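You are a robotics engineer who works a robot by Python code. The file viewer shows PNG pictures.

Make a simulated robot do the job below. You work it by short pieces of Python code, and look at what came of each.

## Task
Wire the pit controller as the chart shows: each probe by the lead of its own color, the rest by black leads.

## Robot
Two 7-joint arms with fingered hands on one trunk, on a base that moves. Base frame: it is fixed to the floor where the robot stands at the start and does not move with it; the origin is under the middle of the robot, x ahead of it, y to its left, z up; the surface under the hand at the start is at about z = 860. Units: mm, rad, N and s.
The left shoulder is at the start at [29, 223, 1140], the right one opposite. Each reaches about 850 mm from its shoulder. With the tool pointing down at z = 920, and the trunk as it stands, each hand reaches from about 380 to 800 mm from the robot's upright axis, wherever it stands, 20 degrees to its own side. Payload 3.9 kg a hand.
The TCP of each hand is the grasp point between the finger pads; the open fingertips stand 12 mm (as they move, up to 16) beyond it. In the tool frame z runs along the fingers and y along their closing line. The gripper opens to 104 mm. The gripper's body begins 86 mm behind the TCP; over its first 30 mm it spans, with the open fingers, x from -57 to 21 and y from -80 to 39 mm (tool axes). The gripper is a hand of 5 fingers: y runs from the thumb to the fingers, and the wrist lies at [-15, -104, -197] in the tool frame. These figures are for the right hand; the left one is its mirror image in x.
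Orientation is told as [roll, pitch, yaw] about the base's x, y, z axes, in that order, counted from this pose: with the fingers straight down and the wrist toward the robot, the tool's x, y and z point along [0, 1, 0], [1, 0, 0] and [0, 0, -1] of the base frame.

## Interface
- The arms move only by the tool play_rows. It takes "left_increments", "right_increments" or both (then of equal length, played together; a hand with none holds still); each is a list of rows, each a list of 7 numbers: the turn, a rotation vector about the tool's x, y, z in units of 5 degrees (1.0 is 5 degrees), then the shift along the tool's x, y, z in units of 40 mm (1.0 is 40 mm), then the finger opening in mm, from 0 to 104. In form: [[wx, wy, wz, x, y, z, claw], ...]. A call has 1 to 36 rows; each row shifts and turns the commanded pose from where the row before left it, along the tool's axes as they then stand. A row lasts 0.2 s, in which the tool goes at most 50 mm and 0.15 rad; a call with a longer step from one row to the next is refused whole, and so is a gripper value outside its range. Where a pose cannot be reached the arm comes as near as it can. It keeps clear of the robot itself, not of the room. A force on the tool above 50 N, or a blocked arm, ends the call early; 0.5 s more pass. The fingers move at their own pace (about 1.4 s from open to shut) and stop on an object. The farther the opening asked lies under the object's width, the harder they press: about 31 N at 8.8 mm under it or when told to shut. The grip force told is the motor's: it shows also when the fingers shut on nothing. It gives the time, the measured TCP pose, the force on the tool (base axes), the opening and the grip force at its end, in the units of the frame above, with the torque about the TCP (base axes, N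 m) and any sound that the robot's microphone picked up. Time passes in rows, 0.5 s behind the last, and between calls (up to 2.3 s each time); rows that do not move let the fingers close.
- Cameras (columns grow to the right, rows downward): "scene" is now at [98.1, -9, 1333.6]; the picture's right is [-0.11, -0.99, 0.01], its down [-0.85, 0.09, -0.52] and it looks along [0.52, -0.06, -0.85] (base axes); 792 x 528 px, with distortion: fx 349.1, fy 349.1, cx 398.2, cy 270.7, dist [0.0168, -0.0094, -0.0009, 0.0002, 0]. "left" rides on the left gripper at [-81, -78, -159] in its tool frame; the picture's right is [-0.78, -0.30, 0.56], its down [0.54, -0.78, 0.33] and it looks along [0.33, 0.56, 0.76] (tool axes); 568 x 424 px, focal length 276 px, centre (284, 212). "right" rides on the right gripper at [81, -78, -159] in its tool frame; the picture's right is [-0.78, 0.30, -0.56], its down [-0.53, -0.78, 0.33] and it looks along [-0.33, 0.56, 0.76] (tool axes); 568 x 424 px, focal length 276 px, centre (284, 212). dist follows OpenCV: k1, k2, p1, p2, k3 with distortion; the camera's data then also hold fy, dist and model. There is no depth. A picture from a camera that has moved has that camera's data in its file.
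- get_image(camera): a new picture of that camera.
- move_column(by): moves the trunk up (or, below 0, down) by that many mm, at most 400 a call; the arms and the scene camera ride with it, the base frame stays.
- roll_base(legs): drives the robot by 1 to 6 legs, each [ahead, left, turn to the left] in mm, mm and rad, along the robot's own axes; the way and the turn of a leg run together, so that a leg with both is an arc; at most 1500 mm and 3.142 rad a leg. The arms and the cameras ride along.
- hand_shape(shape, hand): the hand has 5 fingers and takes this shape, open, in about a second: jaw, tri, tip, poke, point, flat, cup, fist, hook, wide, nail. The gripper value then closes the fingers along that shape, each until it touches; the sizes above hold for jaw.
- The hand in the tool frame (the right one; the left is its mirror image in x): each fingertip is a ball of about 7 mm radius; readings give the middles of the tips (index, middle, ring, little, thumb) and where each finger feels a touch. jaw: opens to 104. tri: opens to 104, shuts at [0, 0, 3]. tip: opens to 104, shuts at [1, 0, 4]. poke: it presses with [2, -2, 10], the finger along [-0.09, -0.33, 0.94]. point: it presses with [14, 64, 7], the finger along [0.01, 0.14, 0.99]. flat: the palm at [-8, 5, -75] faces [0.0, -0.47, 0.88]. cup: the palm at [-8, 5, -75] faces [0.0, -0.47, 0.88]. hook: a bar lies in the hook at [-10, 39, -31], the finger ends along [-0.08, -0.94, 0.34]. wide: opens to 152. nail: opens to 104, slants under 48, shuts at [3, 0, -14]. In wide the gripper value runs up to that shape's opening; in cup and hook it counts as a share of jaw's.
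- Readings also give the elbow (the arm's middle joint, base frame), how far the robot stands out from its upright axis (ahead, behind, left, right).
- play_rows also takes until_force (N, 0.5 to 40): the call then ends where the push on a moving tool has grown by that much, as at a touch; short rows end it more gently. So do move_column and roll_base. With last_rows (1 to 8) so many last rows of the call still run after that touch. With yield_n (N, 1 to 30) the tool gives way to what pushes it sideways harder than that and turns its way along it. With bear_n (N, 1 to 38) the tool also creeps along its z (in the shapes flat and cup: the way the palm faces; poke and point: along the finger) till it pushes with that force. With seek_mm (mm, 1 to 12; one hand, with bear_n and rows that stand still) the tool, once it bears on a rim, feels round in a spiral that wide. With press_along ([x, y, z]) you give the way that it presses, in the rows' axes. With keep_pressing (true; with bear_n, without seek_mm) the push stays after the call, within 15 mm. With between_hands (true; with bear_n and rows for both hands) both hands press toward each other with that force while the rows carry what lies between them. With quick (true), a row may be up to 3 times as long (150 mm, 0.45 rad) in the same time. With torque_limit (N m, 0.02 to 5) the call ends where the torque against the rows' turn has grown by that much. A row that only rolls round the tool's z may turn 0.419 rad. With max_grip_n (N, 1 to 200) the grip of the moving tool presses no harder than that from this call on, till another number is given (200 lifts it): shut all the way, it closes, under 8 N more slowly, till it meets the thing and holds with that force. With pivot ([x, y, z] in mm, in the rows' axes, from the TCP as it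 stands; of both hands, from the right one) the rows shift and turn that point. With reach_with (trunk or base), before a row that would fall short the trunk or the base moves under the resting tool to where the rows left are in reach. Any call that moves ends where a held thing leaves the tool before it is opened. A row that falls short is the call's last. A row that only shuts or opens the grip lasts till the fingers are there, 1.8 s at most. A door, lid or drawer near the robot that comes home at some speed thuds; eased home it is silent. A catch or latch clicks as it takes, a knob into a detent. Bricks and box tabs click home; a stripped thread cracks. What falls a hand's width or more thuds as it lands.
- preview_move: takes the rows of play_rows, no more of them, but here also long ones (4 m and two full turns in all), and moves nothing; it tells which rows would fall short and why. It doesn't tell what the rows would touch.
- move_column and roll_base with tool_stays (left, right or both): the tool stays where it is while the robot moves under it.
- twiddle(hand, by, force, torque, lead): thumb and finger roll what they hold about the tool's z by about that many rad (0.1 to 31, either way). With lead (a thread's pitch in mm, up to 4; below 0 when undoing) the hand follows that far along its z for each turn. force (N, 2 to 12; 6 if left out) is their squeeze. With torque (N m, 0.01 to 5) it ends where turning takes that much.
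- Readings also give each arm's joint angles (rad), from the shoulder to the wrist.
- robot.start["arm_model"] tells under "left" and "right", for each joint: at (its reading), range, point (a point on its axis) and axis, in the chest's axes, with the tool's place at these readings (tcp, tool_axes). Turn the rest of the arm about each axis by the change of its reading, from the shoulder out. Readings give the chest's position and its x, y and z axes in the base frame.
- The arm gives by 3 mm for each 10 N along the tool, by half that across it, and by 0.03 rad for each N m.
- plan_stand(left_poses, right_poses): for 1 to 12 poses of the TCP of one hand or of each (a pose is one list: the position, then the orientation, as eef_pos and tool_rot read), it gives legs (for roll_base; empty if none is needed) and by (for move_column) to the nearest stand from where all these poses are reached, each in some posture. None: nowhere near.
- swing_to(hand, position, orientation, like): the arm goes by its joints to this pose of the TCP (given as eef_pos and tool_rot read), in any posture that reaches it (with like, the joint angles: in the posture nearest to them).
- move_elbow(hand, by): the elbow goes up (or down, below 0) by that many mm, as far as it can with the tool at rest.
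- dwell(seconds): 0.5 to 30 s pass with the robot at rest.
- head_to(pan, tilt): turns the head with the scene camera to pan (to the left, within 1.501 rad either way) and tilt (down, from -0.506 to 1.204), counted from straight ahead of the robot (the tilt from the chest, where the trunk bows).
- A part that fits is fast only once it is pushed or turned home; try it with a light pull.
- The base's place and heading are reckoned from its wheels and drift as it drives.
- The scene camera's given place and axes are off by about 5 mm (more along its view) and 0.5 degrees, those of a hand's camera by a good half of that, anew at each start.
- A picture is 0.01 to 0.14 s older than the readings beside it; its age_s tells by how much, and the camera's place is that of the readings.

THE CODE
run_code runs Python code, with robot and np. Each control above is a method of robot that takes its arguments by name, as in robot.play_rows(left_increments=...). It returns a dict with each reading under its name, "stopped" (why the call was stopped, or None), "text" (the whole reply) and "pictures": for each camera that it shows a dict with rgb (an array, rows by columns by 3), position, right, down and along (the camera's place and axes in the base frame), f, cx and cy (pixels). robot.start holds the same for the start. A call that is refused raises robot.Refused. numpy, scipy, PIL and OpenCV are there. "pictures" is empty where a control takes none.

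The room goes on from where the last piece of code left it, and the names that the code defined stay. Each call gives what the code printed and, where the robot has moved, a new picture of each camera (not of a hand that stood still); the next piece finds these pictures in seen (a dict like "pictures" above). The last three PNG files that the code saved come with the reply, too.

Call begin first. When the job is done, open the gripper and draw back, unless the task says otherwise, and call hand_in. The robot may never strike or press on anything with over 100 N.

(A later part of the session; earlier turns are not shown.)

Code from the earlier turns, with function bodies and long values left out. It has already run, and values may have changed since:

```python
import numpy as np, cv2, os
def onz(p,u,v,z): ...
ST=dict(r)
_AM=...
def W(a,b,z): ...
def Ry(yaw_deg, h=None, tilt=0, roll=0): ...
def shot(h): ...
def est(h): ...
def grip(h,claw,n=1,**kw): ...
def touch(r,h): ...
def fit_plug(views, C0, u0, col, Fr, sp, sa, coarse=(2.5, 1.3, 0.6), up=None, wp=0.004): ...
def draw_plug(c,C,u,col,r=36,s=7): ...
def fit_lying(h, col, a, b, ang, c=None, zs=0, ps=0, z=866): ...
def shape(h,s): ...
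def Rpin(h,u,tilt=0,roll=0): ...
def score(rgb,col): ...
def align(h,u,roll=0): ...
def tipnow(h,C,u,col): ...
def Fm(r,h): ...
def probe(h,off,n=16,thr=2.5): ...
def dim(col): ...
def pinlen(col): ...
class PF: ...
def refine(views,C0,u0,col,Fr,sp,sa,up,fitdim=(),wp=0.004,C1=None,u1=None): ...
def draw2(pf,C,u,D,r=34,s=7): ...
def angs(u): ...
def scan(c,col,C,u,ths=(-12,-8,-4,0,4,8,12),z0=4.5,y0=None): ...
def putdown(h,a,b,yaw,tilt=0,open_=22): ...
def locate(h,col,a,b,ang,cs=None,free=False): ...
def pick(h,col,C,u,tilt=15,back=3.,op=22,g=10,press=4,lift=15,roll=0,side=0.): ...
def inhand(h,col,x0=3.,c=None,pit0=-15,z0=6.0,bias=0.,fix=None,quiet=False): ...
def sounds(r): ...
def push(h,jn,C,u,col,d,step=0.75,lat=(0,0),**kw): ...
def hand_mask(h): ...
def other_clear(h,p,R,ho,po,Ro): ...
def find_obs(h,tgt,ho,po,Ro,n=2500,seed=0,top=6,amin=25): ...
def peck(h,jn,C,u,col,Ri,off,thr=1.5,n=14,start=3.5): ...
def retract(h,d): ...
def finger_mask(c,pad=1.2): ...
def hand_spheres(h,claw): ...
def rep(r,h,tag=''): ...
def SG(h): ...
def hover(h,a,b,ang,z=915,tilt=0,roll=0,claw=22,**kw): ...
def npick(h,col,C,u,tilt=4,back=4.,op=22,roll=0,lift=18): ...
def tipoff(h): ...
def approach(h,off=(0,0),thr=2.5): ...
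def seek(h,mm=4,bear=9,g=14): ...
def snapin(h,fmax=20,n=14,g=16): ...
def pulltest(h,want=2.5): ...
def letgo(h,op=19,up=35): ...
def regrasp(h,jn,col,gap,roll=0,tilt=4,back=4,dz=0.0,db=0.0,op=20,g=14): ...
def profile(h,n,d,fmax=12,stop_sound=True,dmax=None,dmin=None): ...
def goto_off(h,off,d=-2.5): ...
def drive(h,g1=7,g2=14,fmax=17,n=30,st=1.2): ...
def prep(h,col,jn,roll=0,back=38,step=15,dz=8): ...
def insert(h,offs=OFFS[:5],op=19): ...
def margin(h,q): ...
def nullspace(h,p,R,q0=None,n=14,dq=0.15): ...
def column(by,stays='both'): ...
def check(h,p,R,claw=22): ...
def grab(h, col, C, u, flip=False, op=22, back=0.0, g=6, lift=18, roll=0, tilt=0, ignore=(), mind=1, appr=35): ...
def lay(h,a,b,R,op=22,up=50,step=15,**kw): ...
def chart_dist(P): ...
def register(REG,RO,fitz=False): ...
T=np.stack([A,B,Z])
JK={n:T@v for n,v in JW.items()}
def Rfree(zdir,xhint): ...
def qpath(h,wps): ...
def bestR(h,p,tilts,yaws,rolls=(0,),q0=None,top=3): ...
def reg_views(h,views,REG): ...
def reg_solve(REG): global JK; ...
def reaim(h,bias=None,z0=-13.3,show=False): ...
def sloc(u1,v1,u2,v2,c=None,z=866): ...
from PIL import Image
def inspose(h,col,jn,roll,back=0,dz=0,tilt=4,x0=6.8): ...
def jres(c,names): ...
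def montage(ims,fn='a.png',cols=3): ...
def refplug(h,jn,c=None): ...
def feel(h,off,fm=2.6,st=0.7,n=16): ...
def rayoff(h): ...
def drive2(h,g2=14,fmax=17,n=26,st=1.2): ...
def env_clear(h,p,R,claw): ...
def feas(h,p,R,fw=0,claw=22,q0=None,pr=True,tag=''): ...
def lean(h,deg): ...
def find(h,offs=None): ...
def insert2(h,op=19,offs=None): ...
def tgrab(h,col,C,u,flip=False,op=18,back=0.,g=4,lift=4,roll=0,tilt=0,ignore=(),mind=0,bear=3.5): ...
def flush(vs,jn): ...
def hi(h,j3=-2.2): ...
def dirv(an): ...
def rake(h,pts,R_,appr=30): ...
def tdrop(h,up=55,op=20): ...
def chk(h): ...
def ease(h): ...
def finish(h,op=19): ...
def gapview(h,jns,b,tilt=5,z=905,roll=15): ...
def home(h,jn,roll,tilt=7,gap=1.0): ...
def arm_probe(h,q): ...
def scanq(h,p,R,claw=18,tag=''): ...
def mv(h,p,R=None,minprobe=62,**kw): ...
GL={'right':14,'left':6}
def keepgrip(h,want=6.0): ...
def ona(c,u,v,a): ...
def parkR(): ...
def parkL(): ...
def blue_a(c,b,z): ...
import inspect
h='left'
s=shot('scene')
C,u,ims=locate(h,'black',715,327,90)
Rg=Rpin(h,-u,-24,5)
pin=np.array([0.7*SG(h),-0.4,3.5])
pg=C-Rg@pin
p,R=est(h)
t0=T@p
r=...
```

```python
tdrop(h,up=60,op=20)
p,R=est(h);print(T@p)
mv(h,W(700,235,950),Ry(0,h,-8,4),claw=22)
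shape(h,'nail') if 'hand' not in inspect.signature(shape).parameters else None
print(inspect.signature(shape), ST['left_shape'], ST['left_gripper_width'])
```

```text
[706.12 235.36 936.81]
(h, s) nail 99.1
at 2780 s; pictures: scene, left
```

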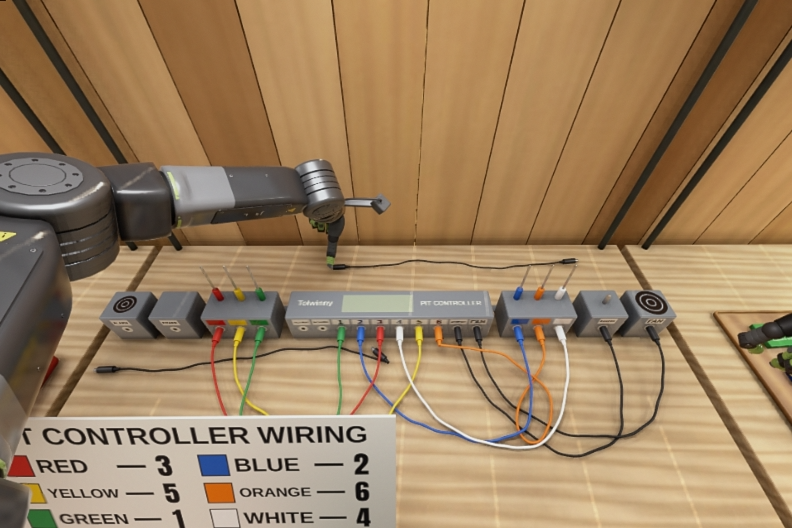

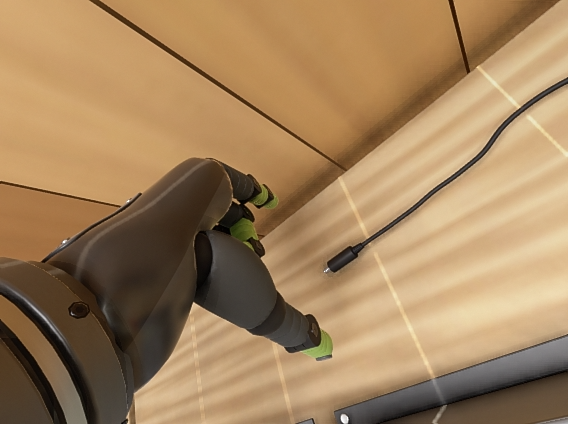

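```python
grip(h,22,2)
C,u,ims=locate(h,'black',706,235,90)
montage(ims)
for tl,rl in ((0,0),(0,4),(3,3),(-3,3)):
    Rg=Rpin(h,-u,tl,rl);pg=C-Rg@np.array([2.8*SG(h),-0.7,-14.3])
    ec=env_clear(h,pg,Rg,22);print(tl,rl,{k:round(v) for k,v in ec.items() if v<70})
    o=feas(h,pg,Rg,claw=22)
    print(' probe',arm_probe(h,o[2]))
```

```text
plug [708.11 234.89 866.  ] ang 92.9 pitch 0.0 q 0.46
 refined [707.94 234.96 866.  ] ang 92.8 pitch 0.0 q 0.32
0 0 {'table': -1, 'wall': 38, 'ctrl': 44, 'prL': 54}
 margin 0.27 arm 126 [ 1.5   0.26 -2.3   1.1  -2.13  0.59 -1.65] {}
 probe 85.22336678568698
0 4 {'table': -2, 'wall': 36, 'ctrl': 53, 'prL': 59}
 margin 0.27 arm 126 [ 1.5   0.24 -2.3   1.04 -1.92  0.59 -1.84] {}
 probe 94.76903392546778
3 3 {'table': -2, 'wall': 37, 'ctrl': 50, 'prL': 49}
 margin 0.27 arm 126 [ 1.5   0.27 -2.3   1.06 -1.96  0.54 -1.78] {}
 probe 91.2752243739564
-3 3 {'table': -2, 'wall': 36, 'ctrl': 52, 'prL': 67}
 margin 0.27 arm 126 [ 1.5   0.22 -2.3   1.04 -1.98  0.64 -1.8 ] {}
 probe 93.19337021891492
at 2782 s; pictures: scene, left, a.png
```

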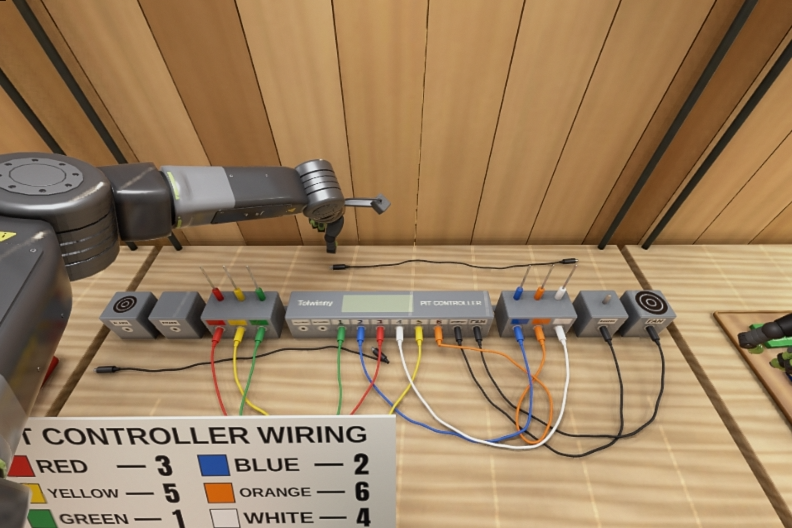

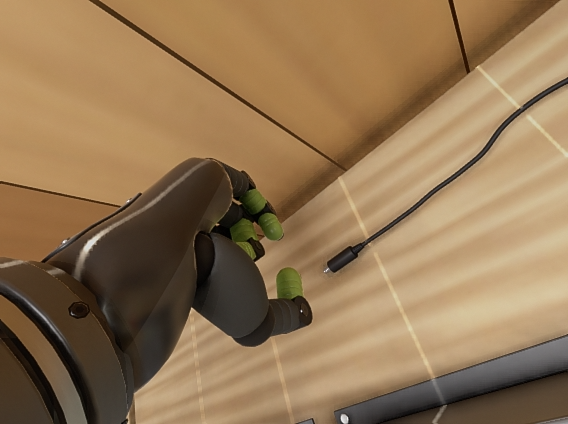

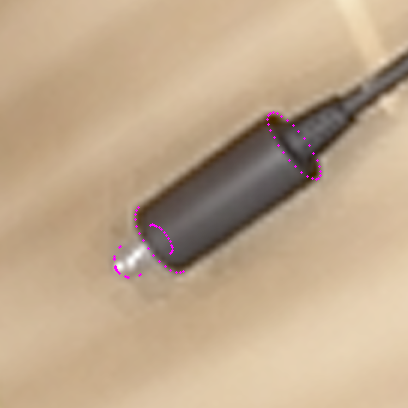

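```python
r=grab(h,'black',C,u,flip=True,tilt=1,roll=2,op=22,back=0)
GL['left']=6
wps=[(W(690,200,960),Ry(10,h,0,10)),(W(660,140,1060),Ry(50,h,0,20)),(W(650,110,1150),Ry(90,h,0,40)),(W(650,120,1280),Ry(125,h,0,65)),(W(645,150,1420),Ry(145,h,0,82)),(W(630,190,1540),Ry(155,h,0,92)),(W(430,250,1540),Ry(165,h,0,92)),(W(410,600,1540),Ry(190,h,0,85)),(W(400,620,1400),Ry(190,h,0,75))]
qpath(h,wps)
print(_AM[h]['range'] if 'range' in _AM[h] else _AM[h].keys())
```

```text
touch z 854.7 w 22.4 g 0.1 F [-0.43 -0.89  2.3 ] touch [[-4.7, 18.3, -7.0]] stopped in row 8 (left hand): the force on the tool changed  
shut z 854.2 w 7.8 g 6.0 F [0.43 0.71 3.23] touch [[-3.4, 7.0, -11.2], [-2.7, -6.5, -14.2]]  
lift z 870.1 w 7.6 g 5.8 F [ 0.05 -0.12  0.46] touch [[-3.4, 4.8, -13.8], [-2.9, -7.0, -13.8]]  
[690. 200. 960.] [ 1.54  0.32 -1.86  1.18 -1.94  1.08 -1.93] e 0.0 margin 0.64 arm 112 wrist [ 620.  203. 1172.] elbow [ 416.  411. 1256.] {'table': 17, 'wall': 37}
[ 660.  140. 1060.] [ 1.68  0.13 -1.74  1.02 -1.69  1.55 -1.36] e 0.0 margin 0.46 arm 143 wrist [ 629.  126. 1281.] elbow [ 424.  349. 1302.] {}
[ 650.  110. 1150.] [ 1.74  0.18 -1.55  0.99 -1.42  1.67 -0.73] e 0.0 margin 0.34 arm 165 wrist [ 635.  157. 1368.] elbow [ 420.  366. 1326.] {'wall': 31}
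[ 650.  120. 1280.] [ 1.84  0.45 -1.39  1.38 -1.4   1.42  0.04] e 0.0 margin 0.38 arm 177 wrist [ 561.  222. 1458.] elbow [ 391.  451. 1355.] {'wall': 33}
[ 645.  150. 1420.] [ 2.03  0.52 -1.33  1.5  -1.53  1.35  0.48] e 0.0 margin 0.61 arm 195 wrist [ 488.  241. 1551.] elbow [ 360.  475. 1406.] {}
[ 630.  190. 1540.] [ 2.22  0.52 -1.29  1.4  -1.6   1.41  0.58] e 0.0 margin 0.60 arm 215 wrist [ 442.  261. 1638.] elbow [ 331.  474. 1452.] {}
[ 430.  250. 1540.] [ 2.48  0.76 -1.18  1.93 -1.38  1.73  1.05] e 0.0 margin 0.27 arm 228 wrist [ 232.  287. 1638.] elbow [ 247.  542. 1473.] {}
[ 410.  600. 1540.] [ 2.86  1.26 -1.61  1.6  -1.55  2.01  0.44] e 0.0 margin 0.00 arm 231 wrist [ 228.  553. 1661.] elbow [ 136.  636. 1385.] {}
[ 400.  620. 1400.] [ 2.97  1.57 -1.88  1.9  -1.54  2.01  0.46] e 7.3 margin 0.00 arm 231 wrist [ 246.  577. 1549.] elbow [ 112.  658. 1290.] {}
dict_keys(['at', 'P', 'ax', 'tcp', 'R', 'rng'])
at 2790 s; pictures: scene, left
```

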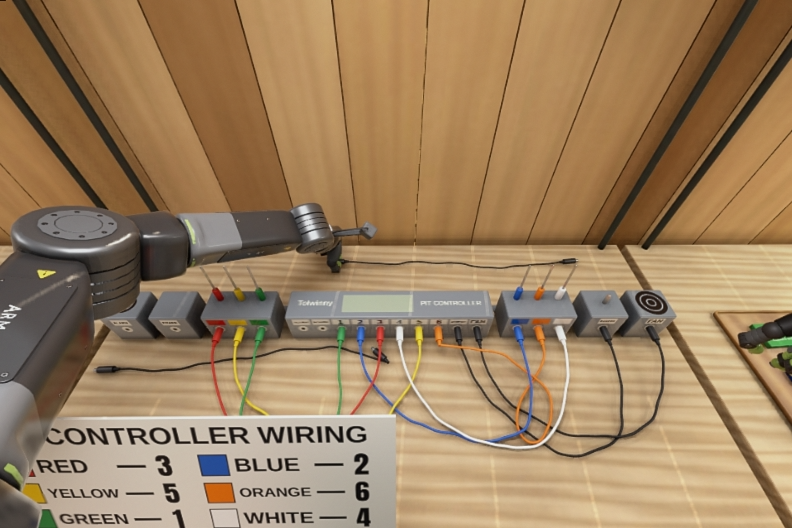

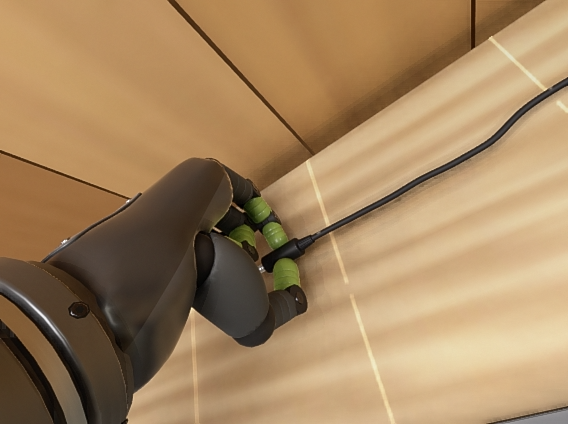

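```python
def go(h,wp,step=25,**kw):
    r=mv(h,wp[0],wp[1],step=step,**kw)
    p,R=est(h)
    print((T@p).round(),'w',ST[h+'_gripper_width'],'g',ST[h+'_grasp_force'],'F',ST[h+'_ft_force'],[t for t in ST[h+'_touch'] if t is not None],np.round(ST[h+'_joint angles'],2))
    return r
wps[1]=(W(655,140,1060),Ry(50,h,0,20));wps[2]=(W(640,110,1150),Ry(90,h,0,40));wps[3]=(W(640,120,1280),Ry(125,h,0,65))
for wp in wps[:3]: go(h,wp,step=20)
```

```text
[690. 199. 958.] w 7.6 g 6.2 F [0.1, 0.2, -0.7] [[-2.9, 4.9, -13.0], [-3.3, -6.8, -13.0]] [ 1.54  0.32 -1.86  1.19 -1.96  1.08 -1.91]
[ 654.  140. 1062.] w 7.7 g 6.1 F [0.1, 0.2, 0.2] [[-3.0, 4.3, -13.6], [-3.9, -7.5, -13.2]] [ 1.68  0.15 -1.73  1.07 -1.7   1.56 -1.34]
[ 641.  110. 1150.] w 7.7 g 5.8 F [-0.3, -0.5, -0.6] [[-2.1, 5.1, -13.8], [-3.5, -7.0, -13.5]] [ 1.73  0.21 -1.52  1.06 -1.44  1.67 -0.69]
at 2796 s; pictures: scene, left
```

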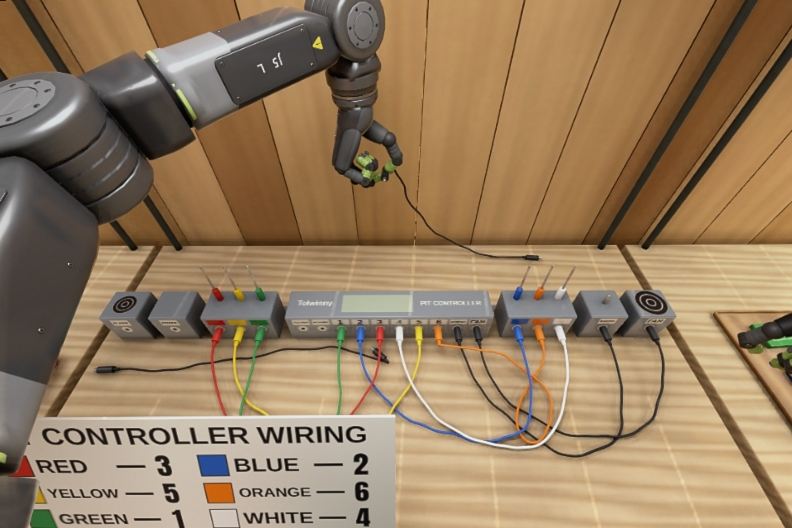

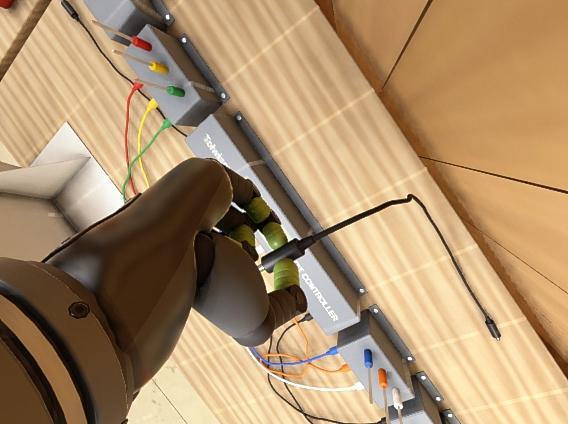

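```python
go(h,(W(640,100,1280),Ry(125,h,0,65)),step=18)
go(h,(W(645,100,1400),Ry(145,h,0,80)),step=15)
go(h,(W(645,120,1480),Ry(152,h,0,88)),step=12)
```

```text
[ 639.  100. 1280.] w 7.7 g 6.0 F [-0.1, 0.1, -0.4] [[-3.3, 5.5, -12.6], [-2.5, -6.6, -12.9]] [ 1.83  0.41 -1.36  1.41 -1.43  1.43  0.1 ]
[ 645.  100. 1400.] w 6.7 g 5.9 F [0.3, -0.1, -1.1] [[-2.7, 4.3, -10.4], [-2.2, -7.1, -12.5]] [ 2.01  0.41 -1.35  1.47 -1.58  1.34  0.55]
[ 646.  120. 1481.] w 6.7 g 6.5 F [0.4, -0.4, 0.0] [[-3.4, 4.0, -10.4], [-1.7, -6.7, -12.4]] [ 2.12  0.39 -1.32  1.4  -1.64  1.36  0.64]
at 2805 s; pictures: scene, left
```

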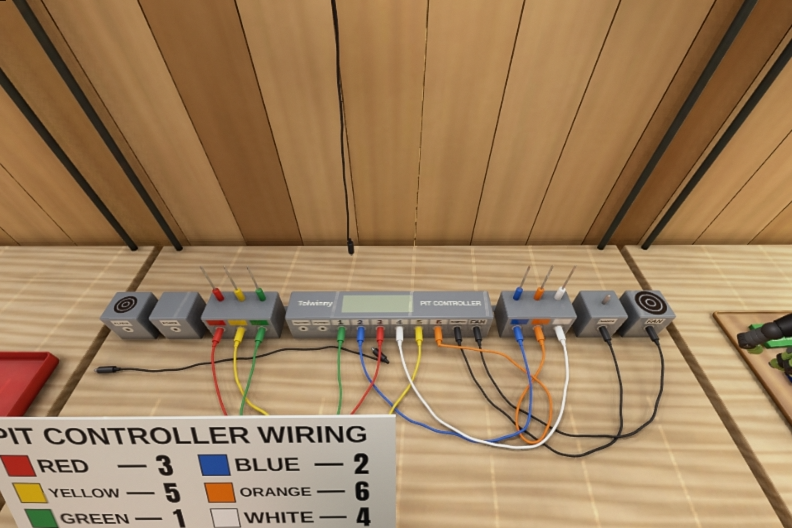

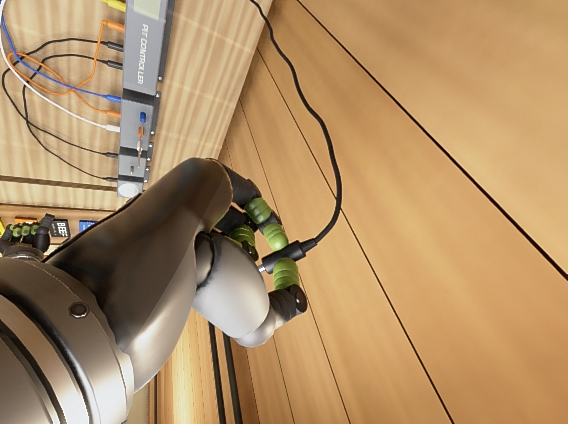

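```python
wps=[(W(620,150,1540),Ry(158,h,0,92)),(W(420,200,1540),Ry(168,h,0,98)),(W(410,540,1530),Ry(185,h,0,98)),(W(410,610,1460),Ry(190,h,0,92)),(W(410,600,1400),Ry(190,h,0,88)),(W(410,520,1350),Ry(188,h,0,80)),(W(420,400,1250),Ry(185,h,0,65)),(W(430,300,1100),Ry(190,h,0,40))]
qpath(h,wps)
print(_AM[h]['rng'])
```

```text
[ 620.  150. 1540.] [ 2.23  0.42 -1.3   1.4  -1.66  1.44  0.72] e 0.0 margin 0.57 arm 224 wrist [ 428.  211. 1638.] elbow [ 337.  444. 1466.] {}
[ 420.  200. 1540.] [ 2.49  0.62 -1.19  1.99 -1.51  1.73  1.27] e 0.0 margin 0.28 arm 231 wrist [ 212.  229. 1616.] elbow [ 260.  504. 1499.] {}
[ 410.  540. 1530.] [ 2.46  1.37 -1.14  1.94 -1.59  1.87  0.6 ] e 0.0 margin 0.13 arm 234 wrist [ 202.  507. 1606.] elbow [ 147.  649. 1344.] {}
[ 410.  610. 1460.] [ 2.39  1.57 -1.2   1.96 -1.63  1.84  0.48] e 0.0 margin 0.14 arm 234 wrist [ 215.  560. 1558.] elbow [ 108.  660. 1292.] {}
[ 410.  600. 1400.] [ 2.34  1.69 -1.27  2.1  -1.6   1.79  0.52] e 0.0 margin 0.17 arm 234 wrist [ 222.  552. 1511.] elbow [  83.  660. 1265.] {}
[ 410.  520. 1350.] [ 2.3   1.6  -1.31  2.29 -1.49  1.82  0.8 ] e 0.0 margin 0.19 arm 234 wrist [ 238.  481. 1487.] elbow [ 104.  660. 1283.] {}
[ 420.  400. 1250.] [ 2.15  1.31 -1.45  2.46 -1.42  1.72  1.25] e 0.0 margin 0.05 arm 223 wrist [ 287.  373. 1428.] elbow [ 186.  642. 1332.] {}
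[ 430.  300. 1100.] [ 1.82  0.89 -1.67  2.29 -1.45  1.54  1.57] e 0.0 margin 0.06 arm 178 wrist [ 386.  277. 1318.] elbow [ 315.  572. 1325.] {}
[[-1.15  2.97]
 [-0.4   2.57]
 [-2.57  2.57]
 [ 0.03  2.51]
 [-2.86  2.86]
 [-2.01  2.01]
 [-3.    3.  ]]
at 2805 s; pictures: none, as the robot has not moved
```

```python
for wp in wps[:3]: go(h,wp,step=22)
s=shot('scene')
```

```text
[ 619.  151. 1540.] w 6.7 g 6.0 F [0.8, -0.4, -0.7] [[-3.5, 4.0, -11.4], [-2.7, -6.8, -11.8]] [ 2.23  0.42 -1.3   1.41 -1.66  1.44  0.72]
[ 419.  200. 1541.] w 6.1 g 6.2 F [-1.0, 0.6, 0.5] [[-2.5, 3.3, -9.3], [-2.7, -8.4, -11.8]] [ 2.51  0.62 -1.2   1.99 -1.5   1.72  1.27]
[ 412.  541. 1528.] w 6.1 g 6.2 F [-0.1, -0.1, -0.2] [[-1.1, 4.2, -9.5], [-1.2, -7.5, -12.4]] [ 2.42  1.36 -1.1   1.93 -1.6   1.88  0.6 ]
at 2818 s; pictures: scene, left
```

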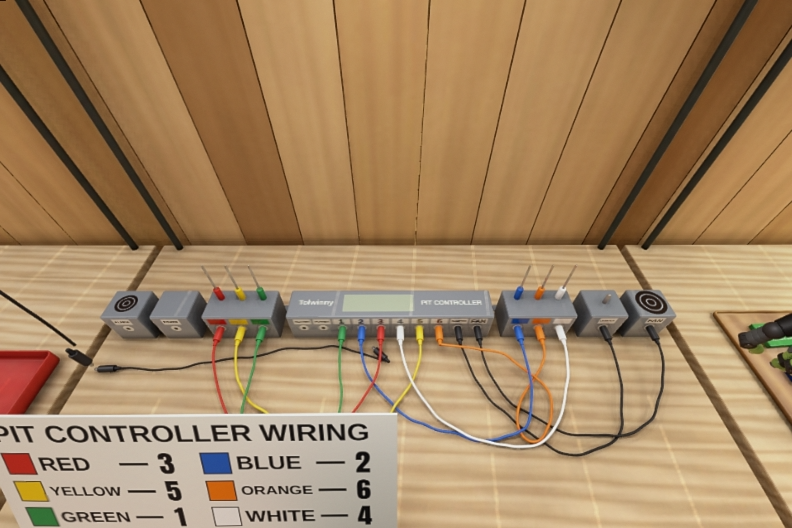

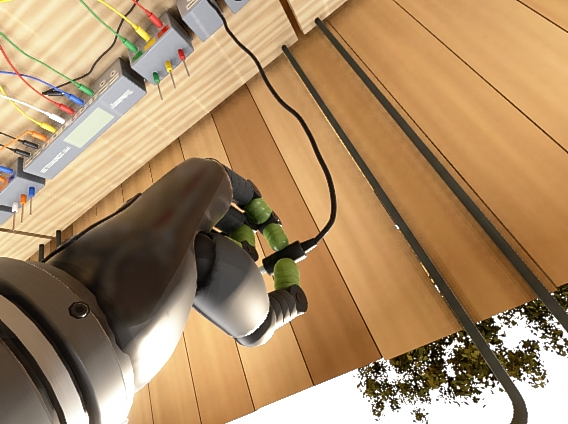

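```python
import re
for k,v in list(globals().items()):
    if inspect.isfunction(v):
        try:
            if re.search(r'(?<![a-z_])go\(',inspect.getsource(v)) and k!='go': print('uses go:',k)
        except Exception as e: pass
for z in (970,990,1010): print(z,T@onz(s,80,356,z),T@onz(s,68,349,z+25),T@onz(s,5,293,z+130))
```

```text
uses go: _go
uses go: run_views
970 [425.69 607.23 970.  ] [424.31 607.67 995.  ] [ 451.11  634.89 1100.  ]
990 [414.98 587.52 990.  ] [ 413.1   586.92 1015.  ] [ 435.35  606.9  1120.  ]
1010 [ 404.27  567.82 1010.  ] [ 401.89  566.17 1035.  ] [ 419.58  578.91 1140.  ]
at 2818 s; pictures: none, as the robot has not moved
```

```python
go(h,(W(392,575,1440),Ry(186,h,0,94)),step=25)
go(h,(W(392,570,1400),Ry(186,h,0,92)),step=12)
go(h,(W(398,520,1350),Ry(186,h,0,86)),step=15)
go(h,(W(410,450,1280),Ry(186,h,0,78)),step=20)
```

```text
[ 391.  575. 1437.] w 6.1 g 6.2 F [0.3, 0.9, 0.3] [[-1.9, 3.7, -9.6], [-1.5, -8.1, -11.6]] [ 2.31  1.66 -1.11  2.12 -1.53  1.78  0.53]
[ 391.  570. 1402.] w 6.0 g 6.0 F [0.3, 0.4, -0.4] [[-1.3, 3.7, -10.1], [-1.5, -8.0, -12.7]] [ 2.32  1.71 -1.18  2.19 -1.52  1.76  0.55]
[ 400.  521. 1351.] w 6.0 g 5.6 F [0.0, 0.2, -0.8] [[-2.1, 4.2, -10.8], [-1.3, -8.3, -11.7]] [ 2.25  1.71 -1.24  2.37 -1.51  1.72  0.75]
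Traceback (most recent call last):
  File "code224", line 3, in go
    r=mv(h,wp[0],wp[1],step=step,**kw)
  File "code171", line 9, in mv
    return _mv1(h,p,R,**kw)
  File "code162", line 3, in mv
    r=_mv0(h,p,R,**kw)
  File "code32", line 48, in mv
    if 'every row is in reach' not in pv['text']: raise Abort(pv['text'][:400])
                                                  ^^^^^^^^^^^^^^^^^^^^^^^^^^^^^
Abort: left hand would fall short: row 5, 6 (row 5: joint 4 at its end (1 is at the shoulder); short by 8.0 mm and 0.0 rad; the last pose is in reach with the trunk moved by -50.0 mm; with reach_with the robot looks for a place from which the rows are in reach)
left fingertips at the last pose, as now bent (base frame): [[523.0, 295.0, 1273.0], [480.0, 293.0, 1293.0], [470.0, 278.0, 1296.0], [462.0, 267.
at 2827 s; pictures: scene, left
```

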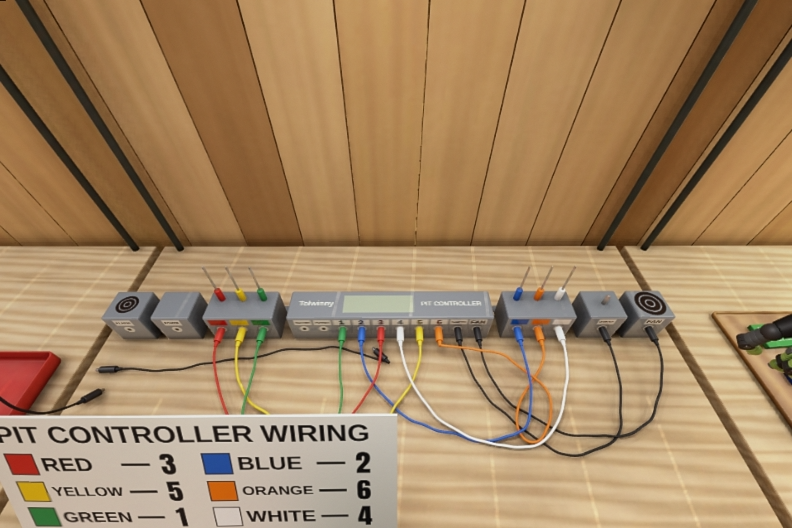

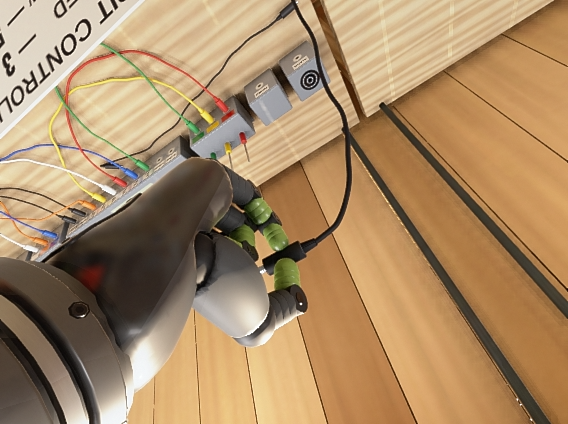

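```python
gow=go
sloc(82,401,102,391)
wps=[(W(425,450,1350),Ry(186,h,0,78)),(W(440,380,1300),Ry(186,h,0,66)),(W(440,330,1200),Ry(190,h,0,48)),(W(440,300,1080),Ry(200,h,0,28)),(W(435,290,980),Ry(230,h,0,10)),(W(428,280,920),Ry(265,h,0,3))]
qpath(h,wps)
```

```text
[395.76 659.37 866.  ] -55.16585287112171
[ 425.  450. 1350.] [ 2.23  1.38 -1.27  2.33 -1.45  1.82  1.04] e 0.0 margin 0.14 arm 232 wrist [ 256.  417. 1493.] elbow [ 158.  651. 1327.] {}
[ 440.  380. 1300.] [ 2.15  1.14 -1.36  2.31 -1.38  1.81  1.3 ] e 0.0 margin 0.18 arm 226 wrist [ 305.  351. 1476.] elbow [ 226.  621. 1363.] {}
[ 440.  330. 1200.] [ 1.97  0.96 -1.5   2.26 -1.33  1.72  1.5 ] e 0.0 margin 0.20 arm 209 wrist [ 367.  302. 1410.] elbow [ 285.  588. 1354.] {}
[ 440.  300. 1080.] [ 1.71  0.85 -1.64  2.08 -1.32  1.56  1.58] e 0.0 margin 0.28 arm 172 wrist [ 445.  286. 1303.] elbow [ 325.  564. 1305.] {}
[435. 290. 980.] [ 1.46  0.9  -1.69  1.88 -1.23  1.27  1.77] e 0.0 margin 0.47 arm 127 wrist [ 491.  333. 1192.] elbow [ 316.  574. 1248.] {}
[428. 280. 920.] [ 1.3   1.02 -1.74  1.94 -1.37  0.83  2.22] e 0.0 margin 0.57 arm 84 wrist [ 451.  372. 1123.] elbow [ 278.  600. 1221.] {'chart': 26, 'ctrl': 39}
at 2827 s; pictures: none, as the robot has not moved
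```

```python
for wp in wps[:2]: go(h,wp,step=16)
```

```text
[ 425.  450. 1349.] w 6.0 g 5.9 F [-0.1, -0.2, 0.0] [[-2.3, 4.0, -9.9], [-1.9, -8.4, -12.1]] [ 2.2   1.39 -1.23  2.34 -1.45  1.83  1.04]
[ 440.  380. 1301.] w 6.0 g 5.6 F [-1.0, 0.9, -1.3] [[-2.7, 3.6, -10.2], [-2.7, -9.4, -12.5]] [ 2.13  1.14 -1.34  2.32 -1.37  1.82  1.3 ]
at 2832 s; pictures: scene, left
```

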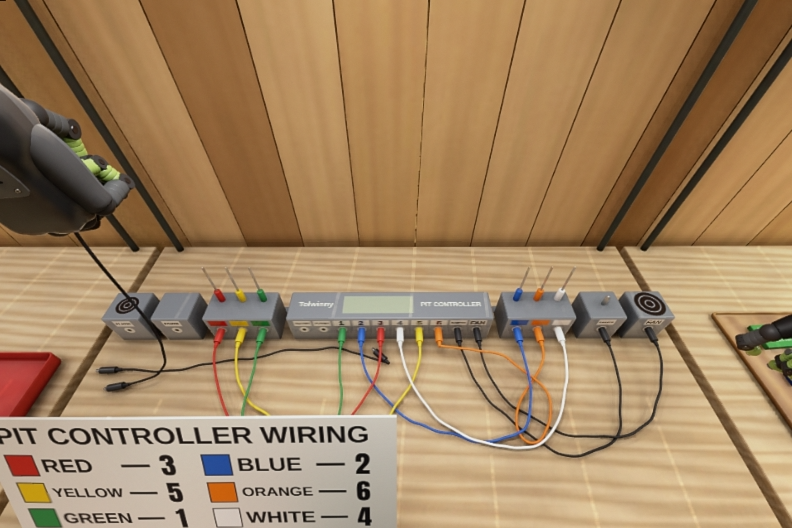

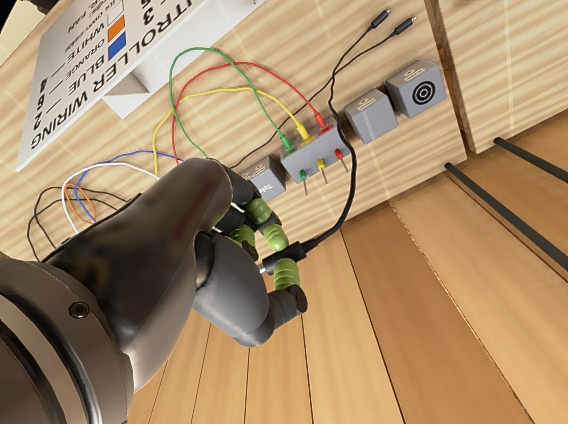

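```python
go(h,(W(435,300,1200),Ry(190,h,0,48)),step=20)
go(h,(W(430,265,1080),Ry(200,h,0,28)),step=20)
go(h,(W(430,265,990),Ry(232,h,0,10)),step=20)
```

```text
[ 434.  300. 1200.] w 6.0 g 5.8 F [-1.2, -0.4, 0.4] [[-2.2, 3.2, -8.8], [-2.8, -7.7, -12.2]] [ 1.97  0.88 -1.48  2.27 -1.31  1.7   1.6 ]
[ 431.  264. 1079.] w 6.0 g 5.9 F [0.3, 0.9, -0.2] [[-0.9, 2.6, -8.8], [-1.3, -7.9, -12.1]] [ 1.71  0.76 -1.63  2.1  -1.31  1.53  1.69]
[431. 266. 991.] w 6.0 g 6.1 F [-0.3, -0.5, -0.5] [[-0.8, 3.8, -8.7], [-1.8, -8.5, -12.3]] [ 1.5   0.87 -1.7   1.93 -1.23  1.25  1.88]
at 2838 s; pictures: scene, left
```

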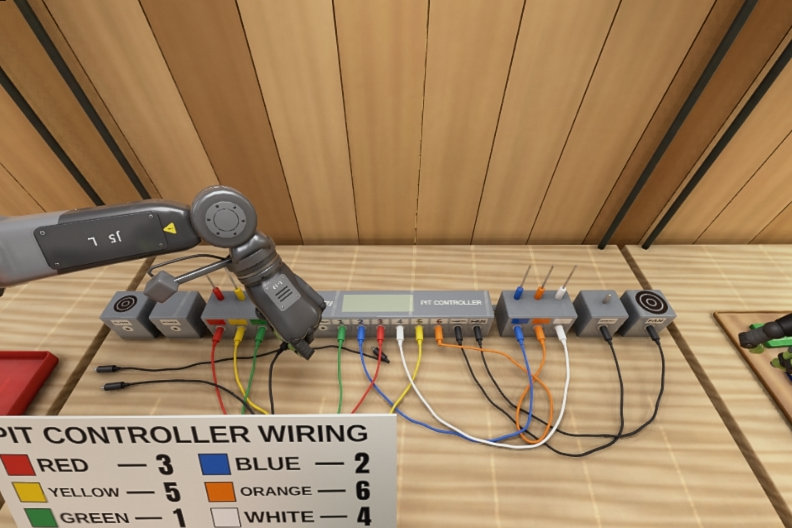

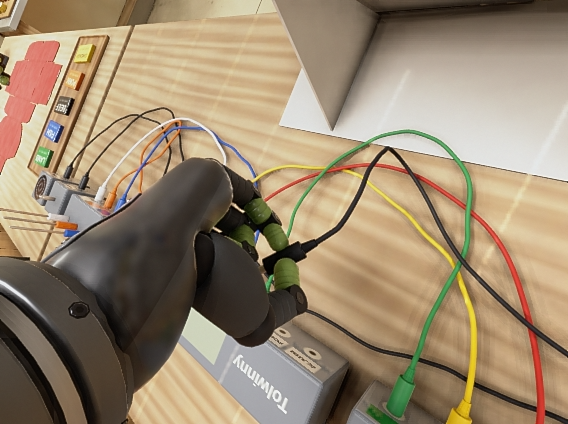

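```python
hi(h,-2.0)
Rl=Ry(262,h,0,3)
go(h,(W(432,275,925),Rl),step=15)
hi(h,-2.2)
lay(h,432,275,Rl,up=55)
p,R=est(h);print(T@p,ST['left_joint angles'])
```

```text
[430. 277. 924.] w 6.0 g 5.9 F [0.2, 0.0, -0.8] [[-1.1, 3.4, -9.0], [-2.1, -8.0, -11.8]] [ 1.55  0.96 -2.05  1.93 -1.21  0.72  2.11]
[433.15 274.36 912.65] [1.632, 0.913, -2.18, 1.911, -1.122, 0.637, 2.051]
at 2849 s; pictures: scene, left
```

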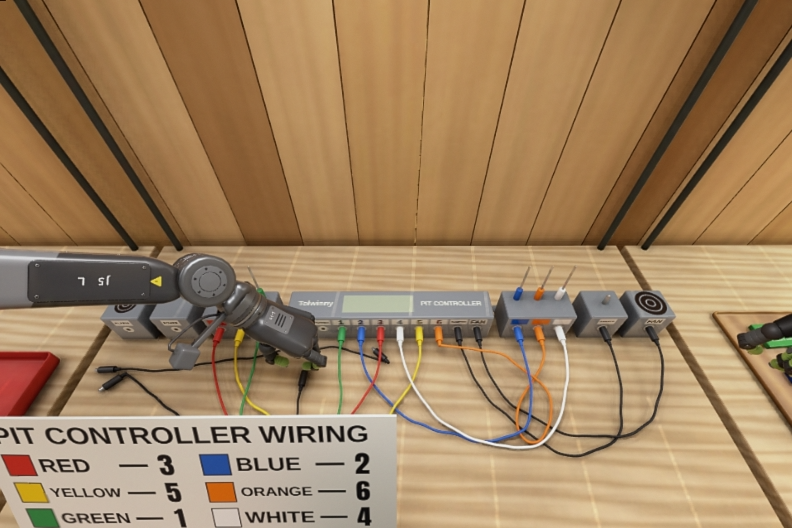

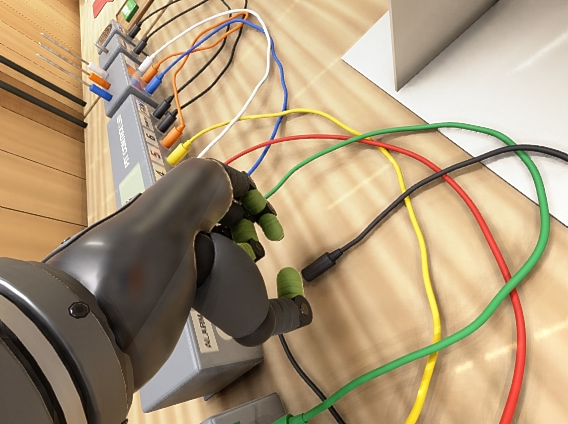

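```python
a_,b_,an=sloc(302,386,304,371)
wps=[(W(435,280,990),Ry(235,h,0,5)),(W(440,290,1000),Ry(170,h,0,8)),(W(440,290,990),Ry(115,h,4,8))]
qpath(h,wps)
for wp in wps: go(h,wp,step=25);hi(h,-2.1)
```

```text
[417.28 277.9  866.  ] 2.2485241130388345
[435. 280. 990.] [ 1.75  0.87 -2.05  1.87 -0.96  1.07  1.69] e 0.0 margin 0.42 arm 136 wrist [ 497.  343. 1196.] elbow [ 324.  567. 1303.] {'chart': 36, 'ctrl': 34, 'plugs': 40}
[ 440.  290. 1000.] [ 1.75  0.64 -2.01  1.79 -1.09  1.53  0.86] e 0.0 margin 0.47 arm 169 wrist [ 512.  262. 1210.] elbow [ 370.  509. 1313.] {}
[440. 290. 990.] [ 1.79  0.52 -2.09  1.99 -1.47  1.63  0.29] e 0.0 margin 0.38 arm 161 wrist [ 445.  209. 1198.] elbow [ 386.  476. 1328.] {}
[436. 281. 990.] w 21.8 g 0.1 F [-0.1, 0.3, 0.2] [[-0.4, 2.3, -9.6], [-2.0, -7.8, -12.3]] [ 1.74  0.87 -2.04  1.87 -0.97  1.08  1.68]
[ 440.  289. 1002.] w 21.8 g 0.1 F [-0.2, 0.1, 0.4] [[-0.4, 2.3, -9.6], [-2.0, -7.8, -12.3]] [ 1.77  0.64 -2.02  1.8  -1.08  1.53  0.87]
[440. 290. 988.] w 21.8 g 0.1 F [-0.3, 0.0, 0.7] [[-0.4, 2.3, -9.6], [-2.0, -7.8, -12.3]] [ 1.78  0.52 -2.08  1.99 -1.48  1.64  0.29]
at 2855 s; pictures: scene, left
```

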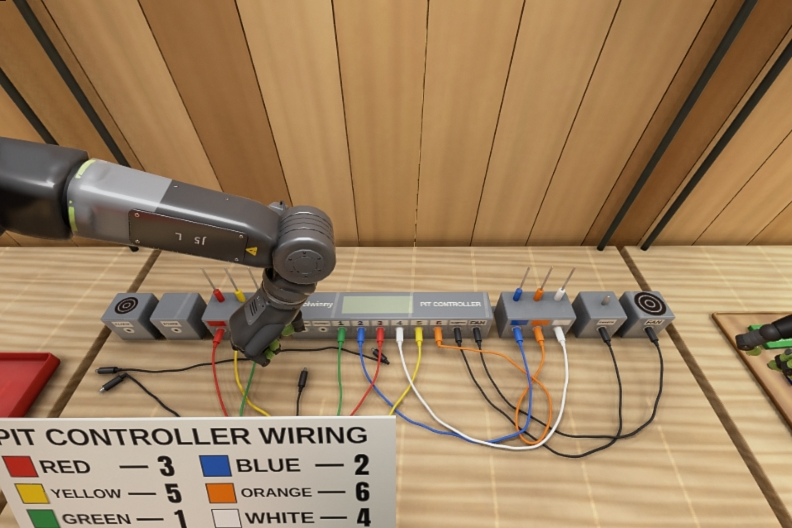

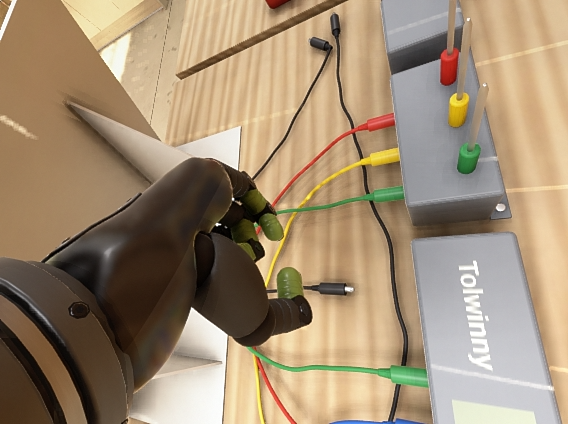

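```python
print(JK.keys())
hover(h,432,277,2,z=920,tilt=5,roll=3);hi(h,-2.25)
C,u,ims=locate(h,'black',432,277,2);montage(ims)
```

```text
dict_keys(['cFAN', 'cDAMPER', 'c6', 'c5', 'c4', 'c3', 'c2', 'c1', 'cPOWER', 'cALARM', 'blue', 'orange', 'white', 'DAMPER', 'FAN', 'green', 'yellow', 'red', 'POWER', 'ALARM'])
plug [432.17 274.61 866.  ] ang -2.8 pitch 0.0 q 0.38
 refined [432.29 274.3  866.  ] ang -4.0 pitch 0.0 q 0.48
at 2856 s; pictures: scene, left, a.png
```

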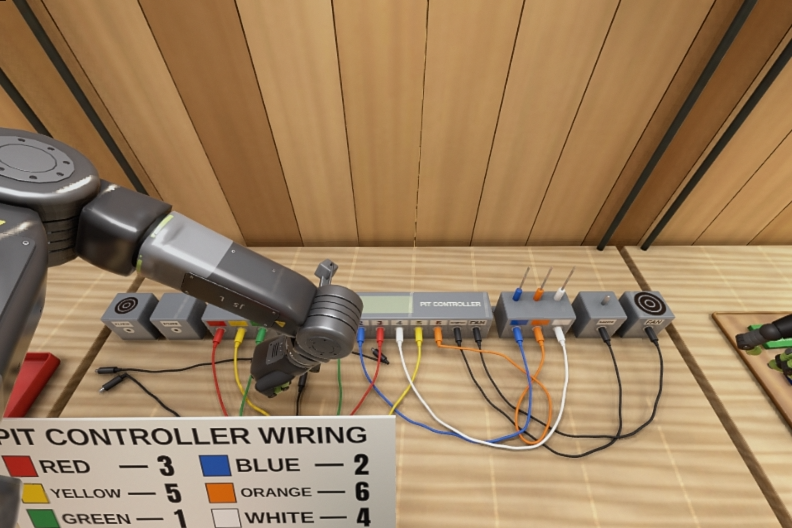

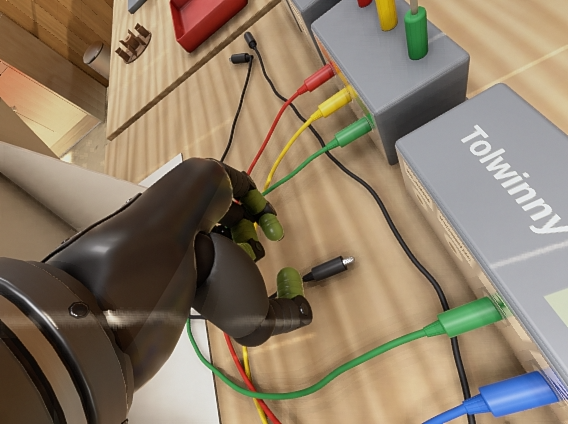

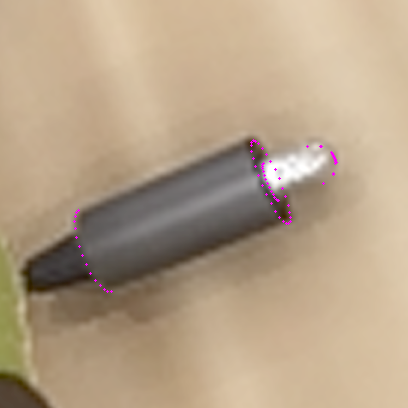

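```python
Rg=Rpin(h,u,7,2);pg=C-4*u-Rg@np.array([2.8*SG(h),-0.7,-14.3])
print({k:round(v) for k,v in env_clear(h,pg,Rg,20).items() if v<60});feas(h,pg,Rg,claw=20)
ims=npick(h,'black',C,u,tilt=7,op=20,roll=2);GL['left']=6;keepgrip(h);montage(ims)
```

```text
{'chart': 29, 'table': -1, 'plugs': 46}
 margin 0.30 arm 91 [ 1.35  0.41 -2.1   1.92 -2.09  1.7   0.1 ] {}
touch z 854.0 w 20.7 g 0.0 F [0.19 0.07 1.2 ] touch [[-2.4, 18.3, -6.7]] stopped in row 8 (left hand): the force on the tool changed  
shut z 851.8 w 8.4 g 6.5 F [0.05 0.37 1.89] touch [[-4.1, 7.7, -10.5], [-2.6, -7.3, -15.4]]  
lift z 870.5 w 7.0 g 6.2 F [-0.06  0.01  0.13] touch [[-3.3, 4.9, -13.8], [-3.8, -7.1, -15.1]]  
axis z in tool at pick -11.5
inhand C [ -6.78  -1.24 -12.75] yaw -2.4 pitch -5.9 (raw -5.9) tip [-29.74  -2.23 -10.38] scan [0.63 0.61 0.57 0.54 0.56 0.62 0.69]
flat raw pitch -5.6 (true -7.0)
at 2865 s; pictures: scene, left, a.png
```

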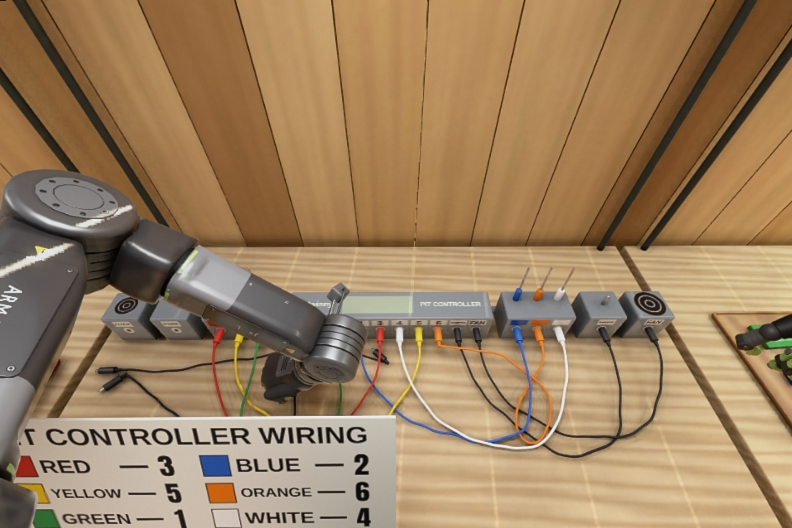

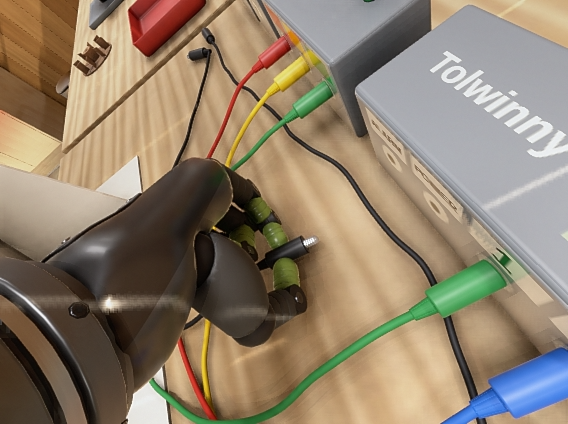

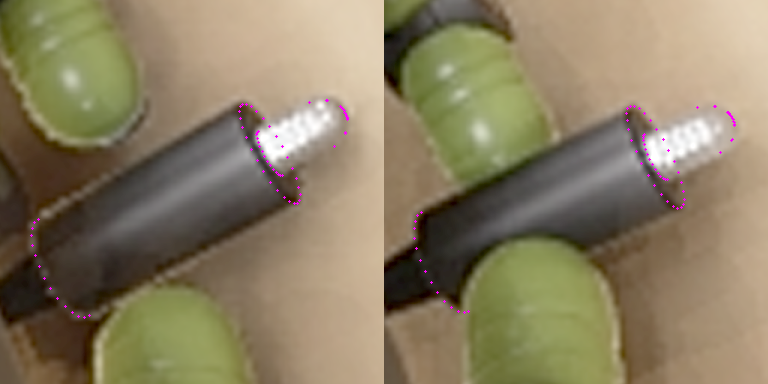

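```python
print(JK['cPOWER'],JK['cALARM'],JK['c1'])
mv(h,W(440,262,905),Ry(90,h,7,14),step=12);hi(h,-2.25)
mv(h,W(450,246,915),Ry(92,h,7,23),step=12);hi(h,-2.25)
im=prep(h,'black','cPOWER',roll=23,back=34);lean(h,2);chk(h)
montage([im]) if im is not None and hasattr(im,'shape') else print(type(im))
```

```text
[517.07 243.24 900.1 ] [517.08 280.37 900.1 ] [517.06 206.3  900.1 ]
inhand C [ -6.94  -1.76 -12.53] yaw -2.0 pitch -6.5 tip [-29.88  -2.57  -9.91] tries 2
{'table': 24, 'ctrl': 16, 'boxL': 34, 'plugs': 4} q [ 1.63  0.47 -2.21  1.88 -1.86  1.21  0.04] err 0.0 margin 0.35 arm 151
{'table': 24, 'ctrl': 3, 'boxL': 27, 'plugs': 4} q [ 1.63  0.46 -2.2   1.83 -1.84  1.2  -0.  ] err 0.0 margin 0.36 arm 153
at 2871 s; pictures: scene, left, a.png
```

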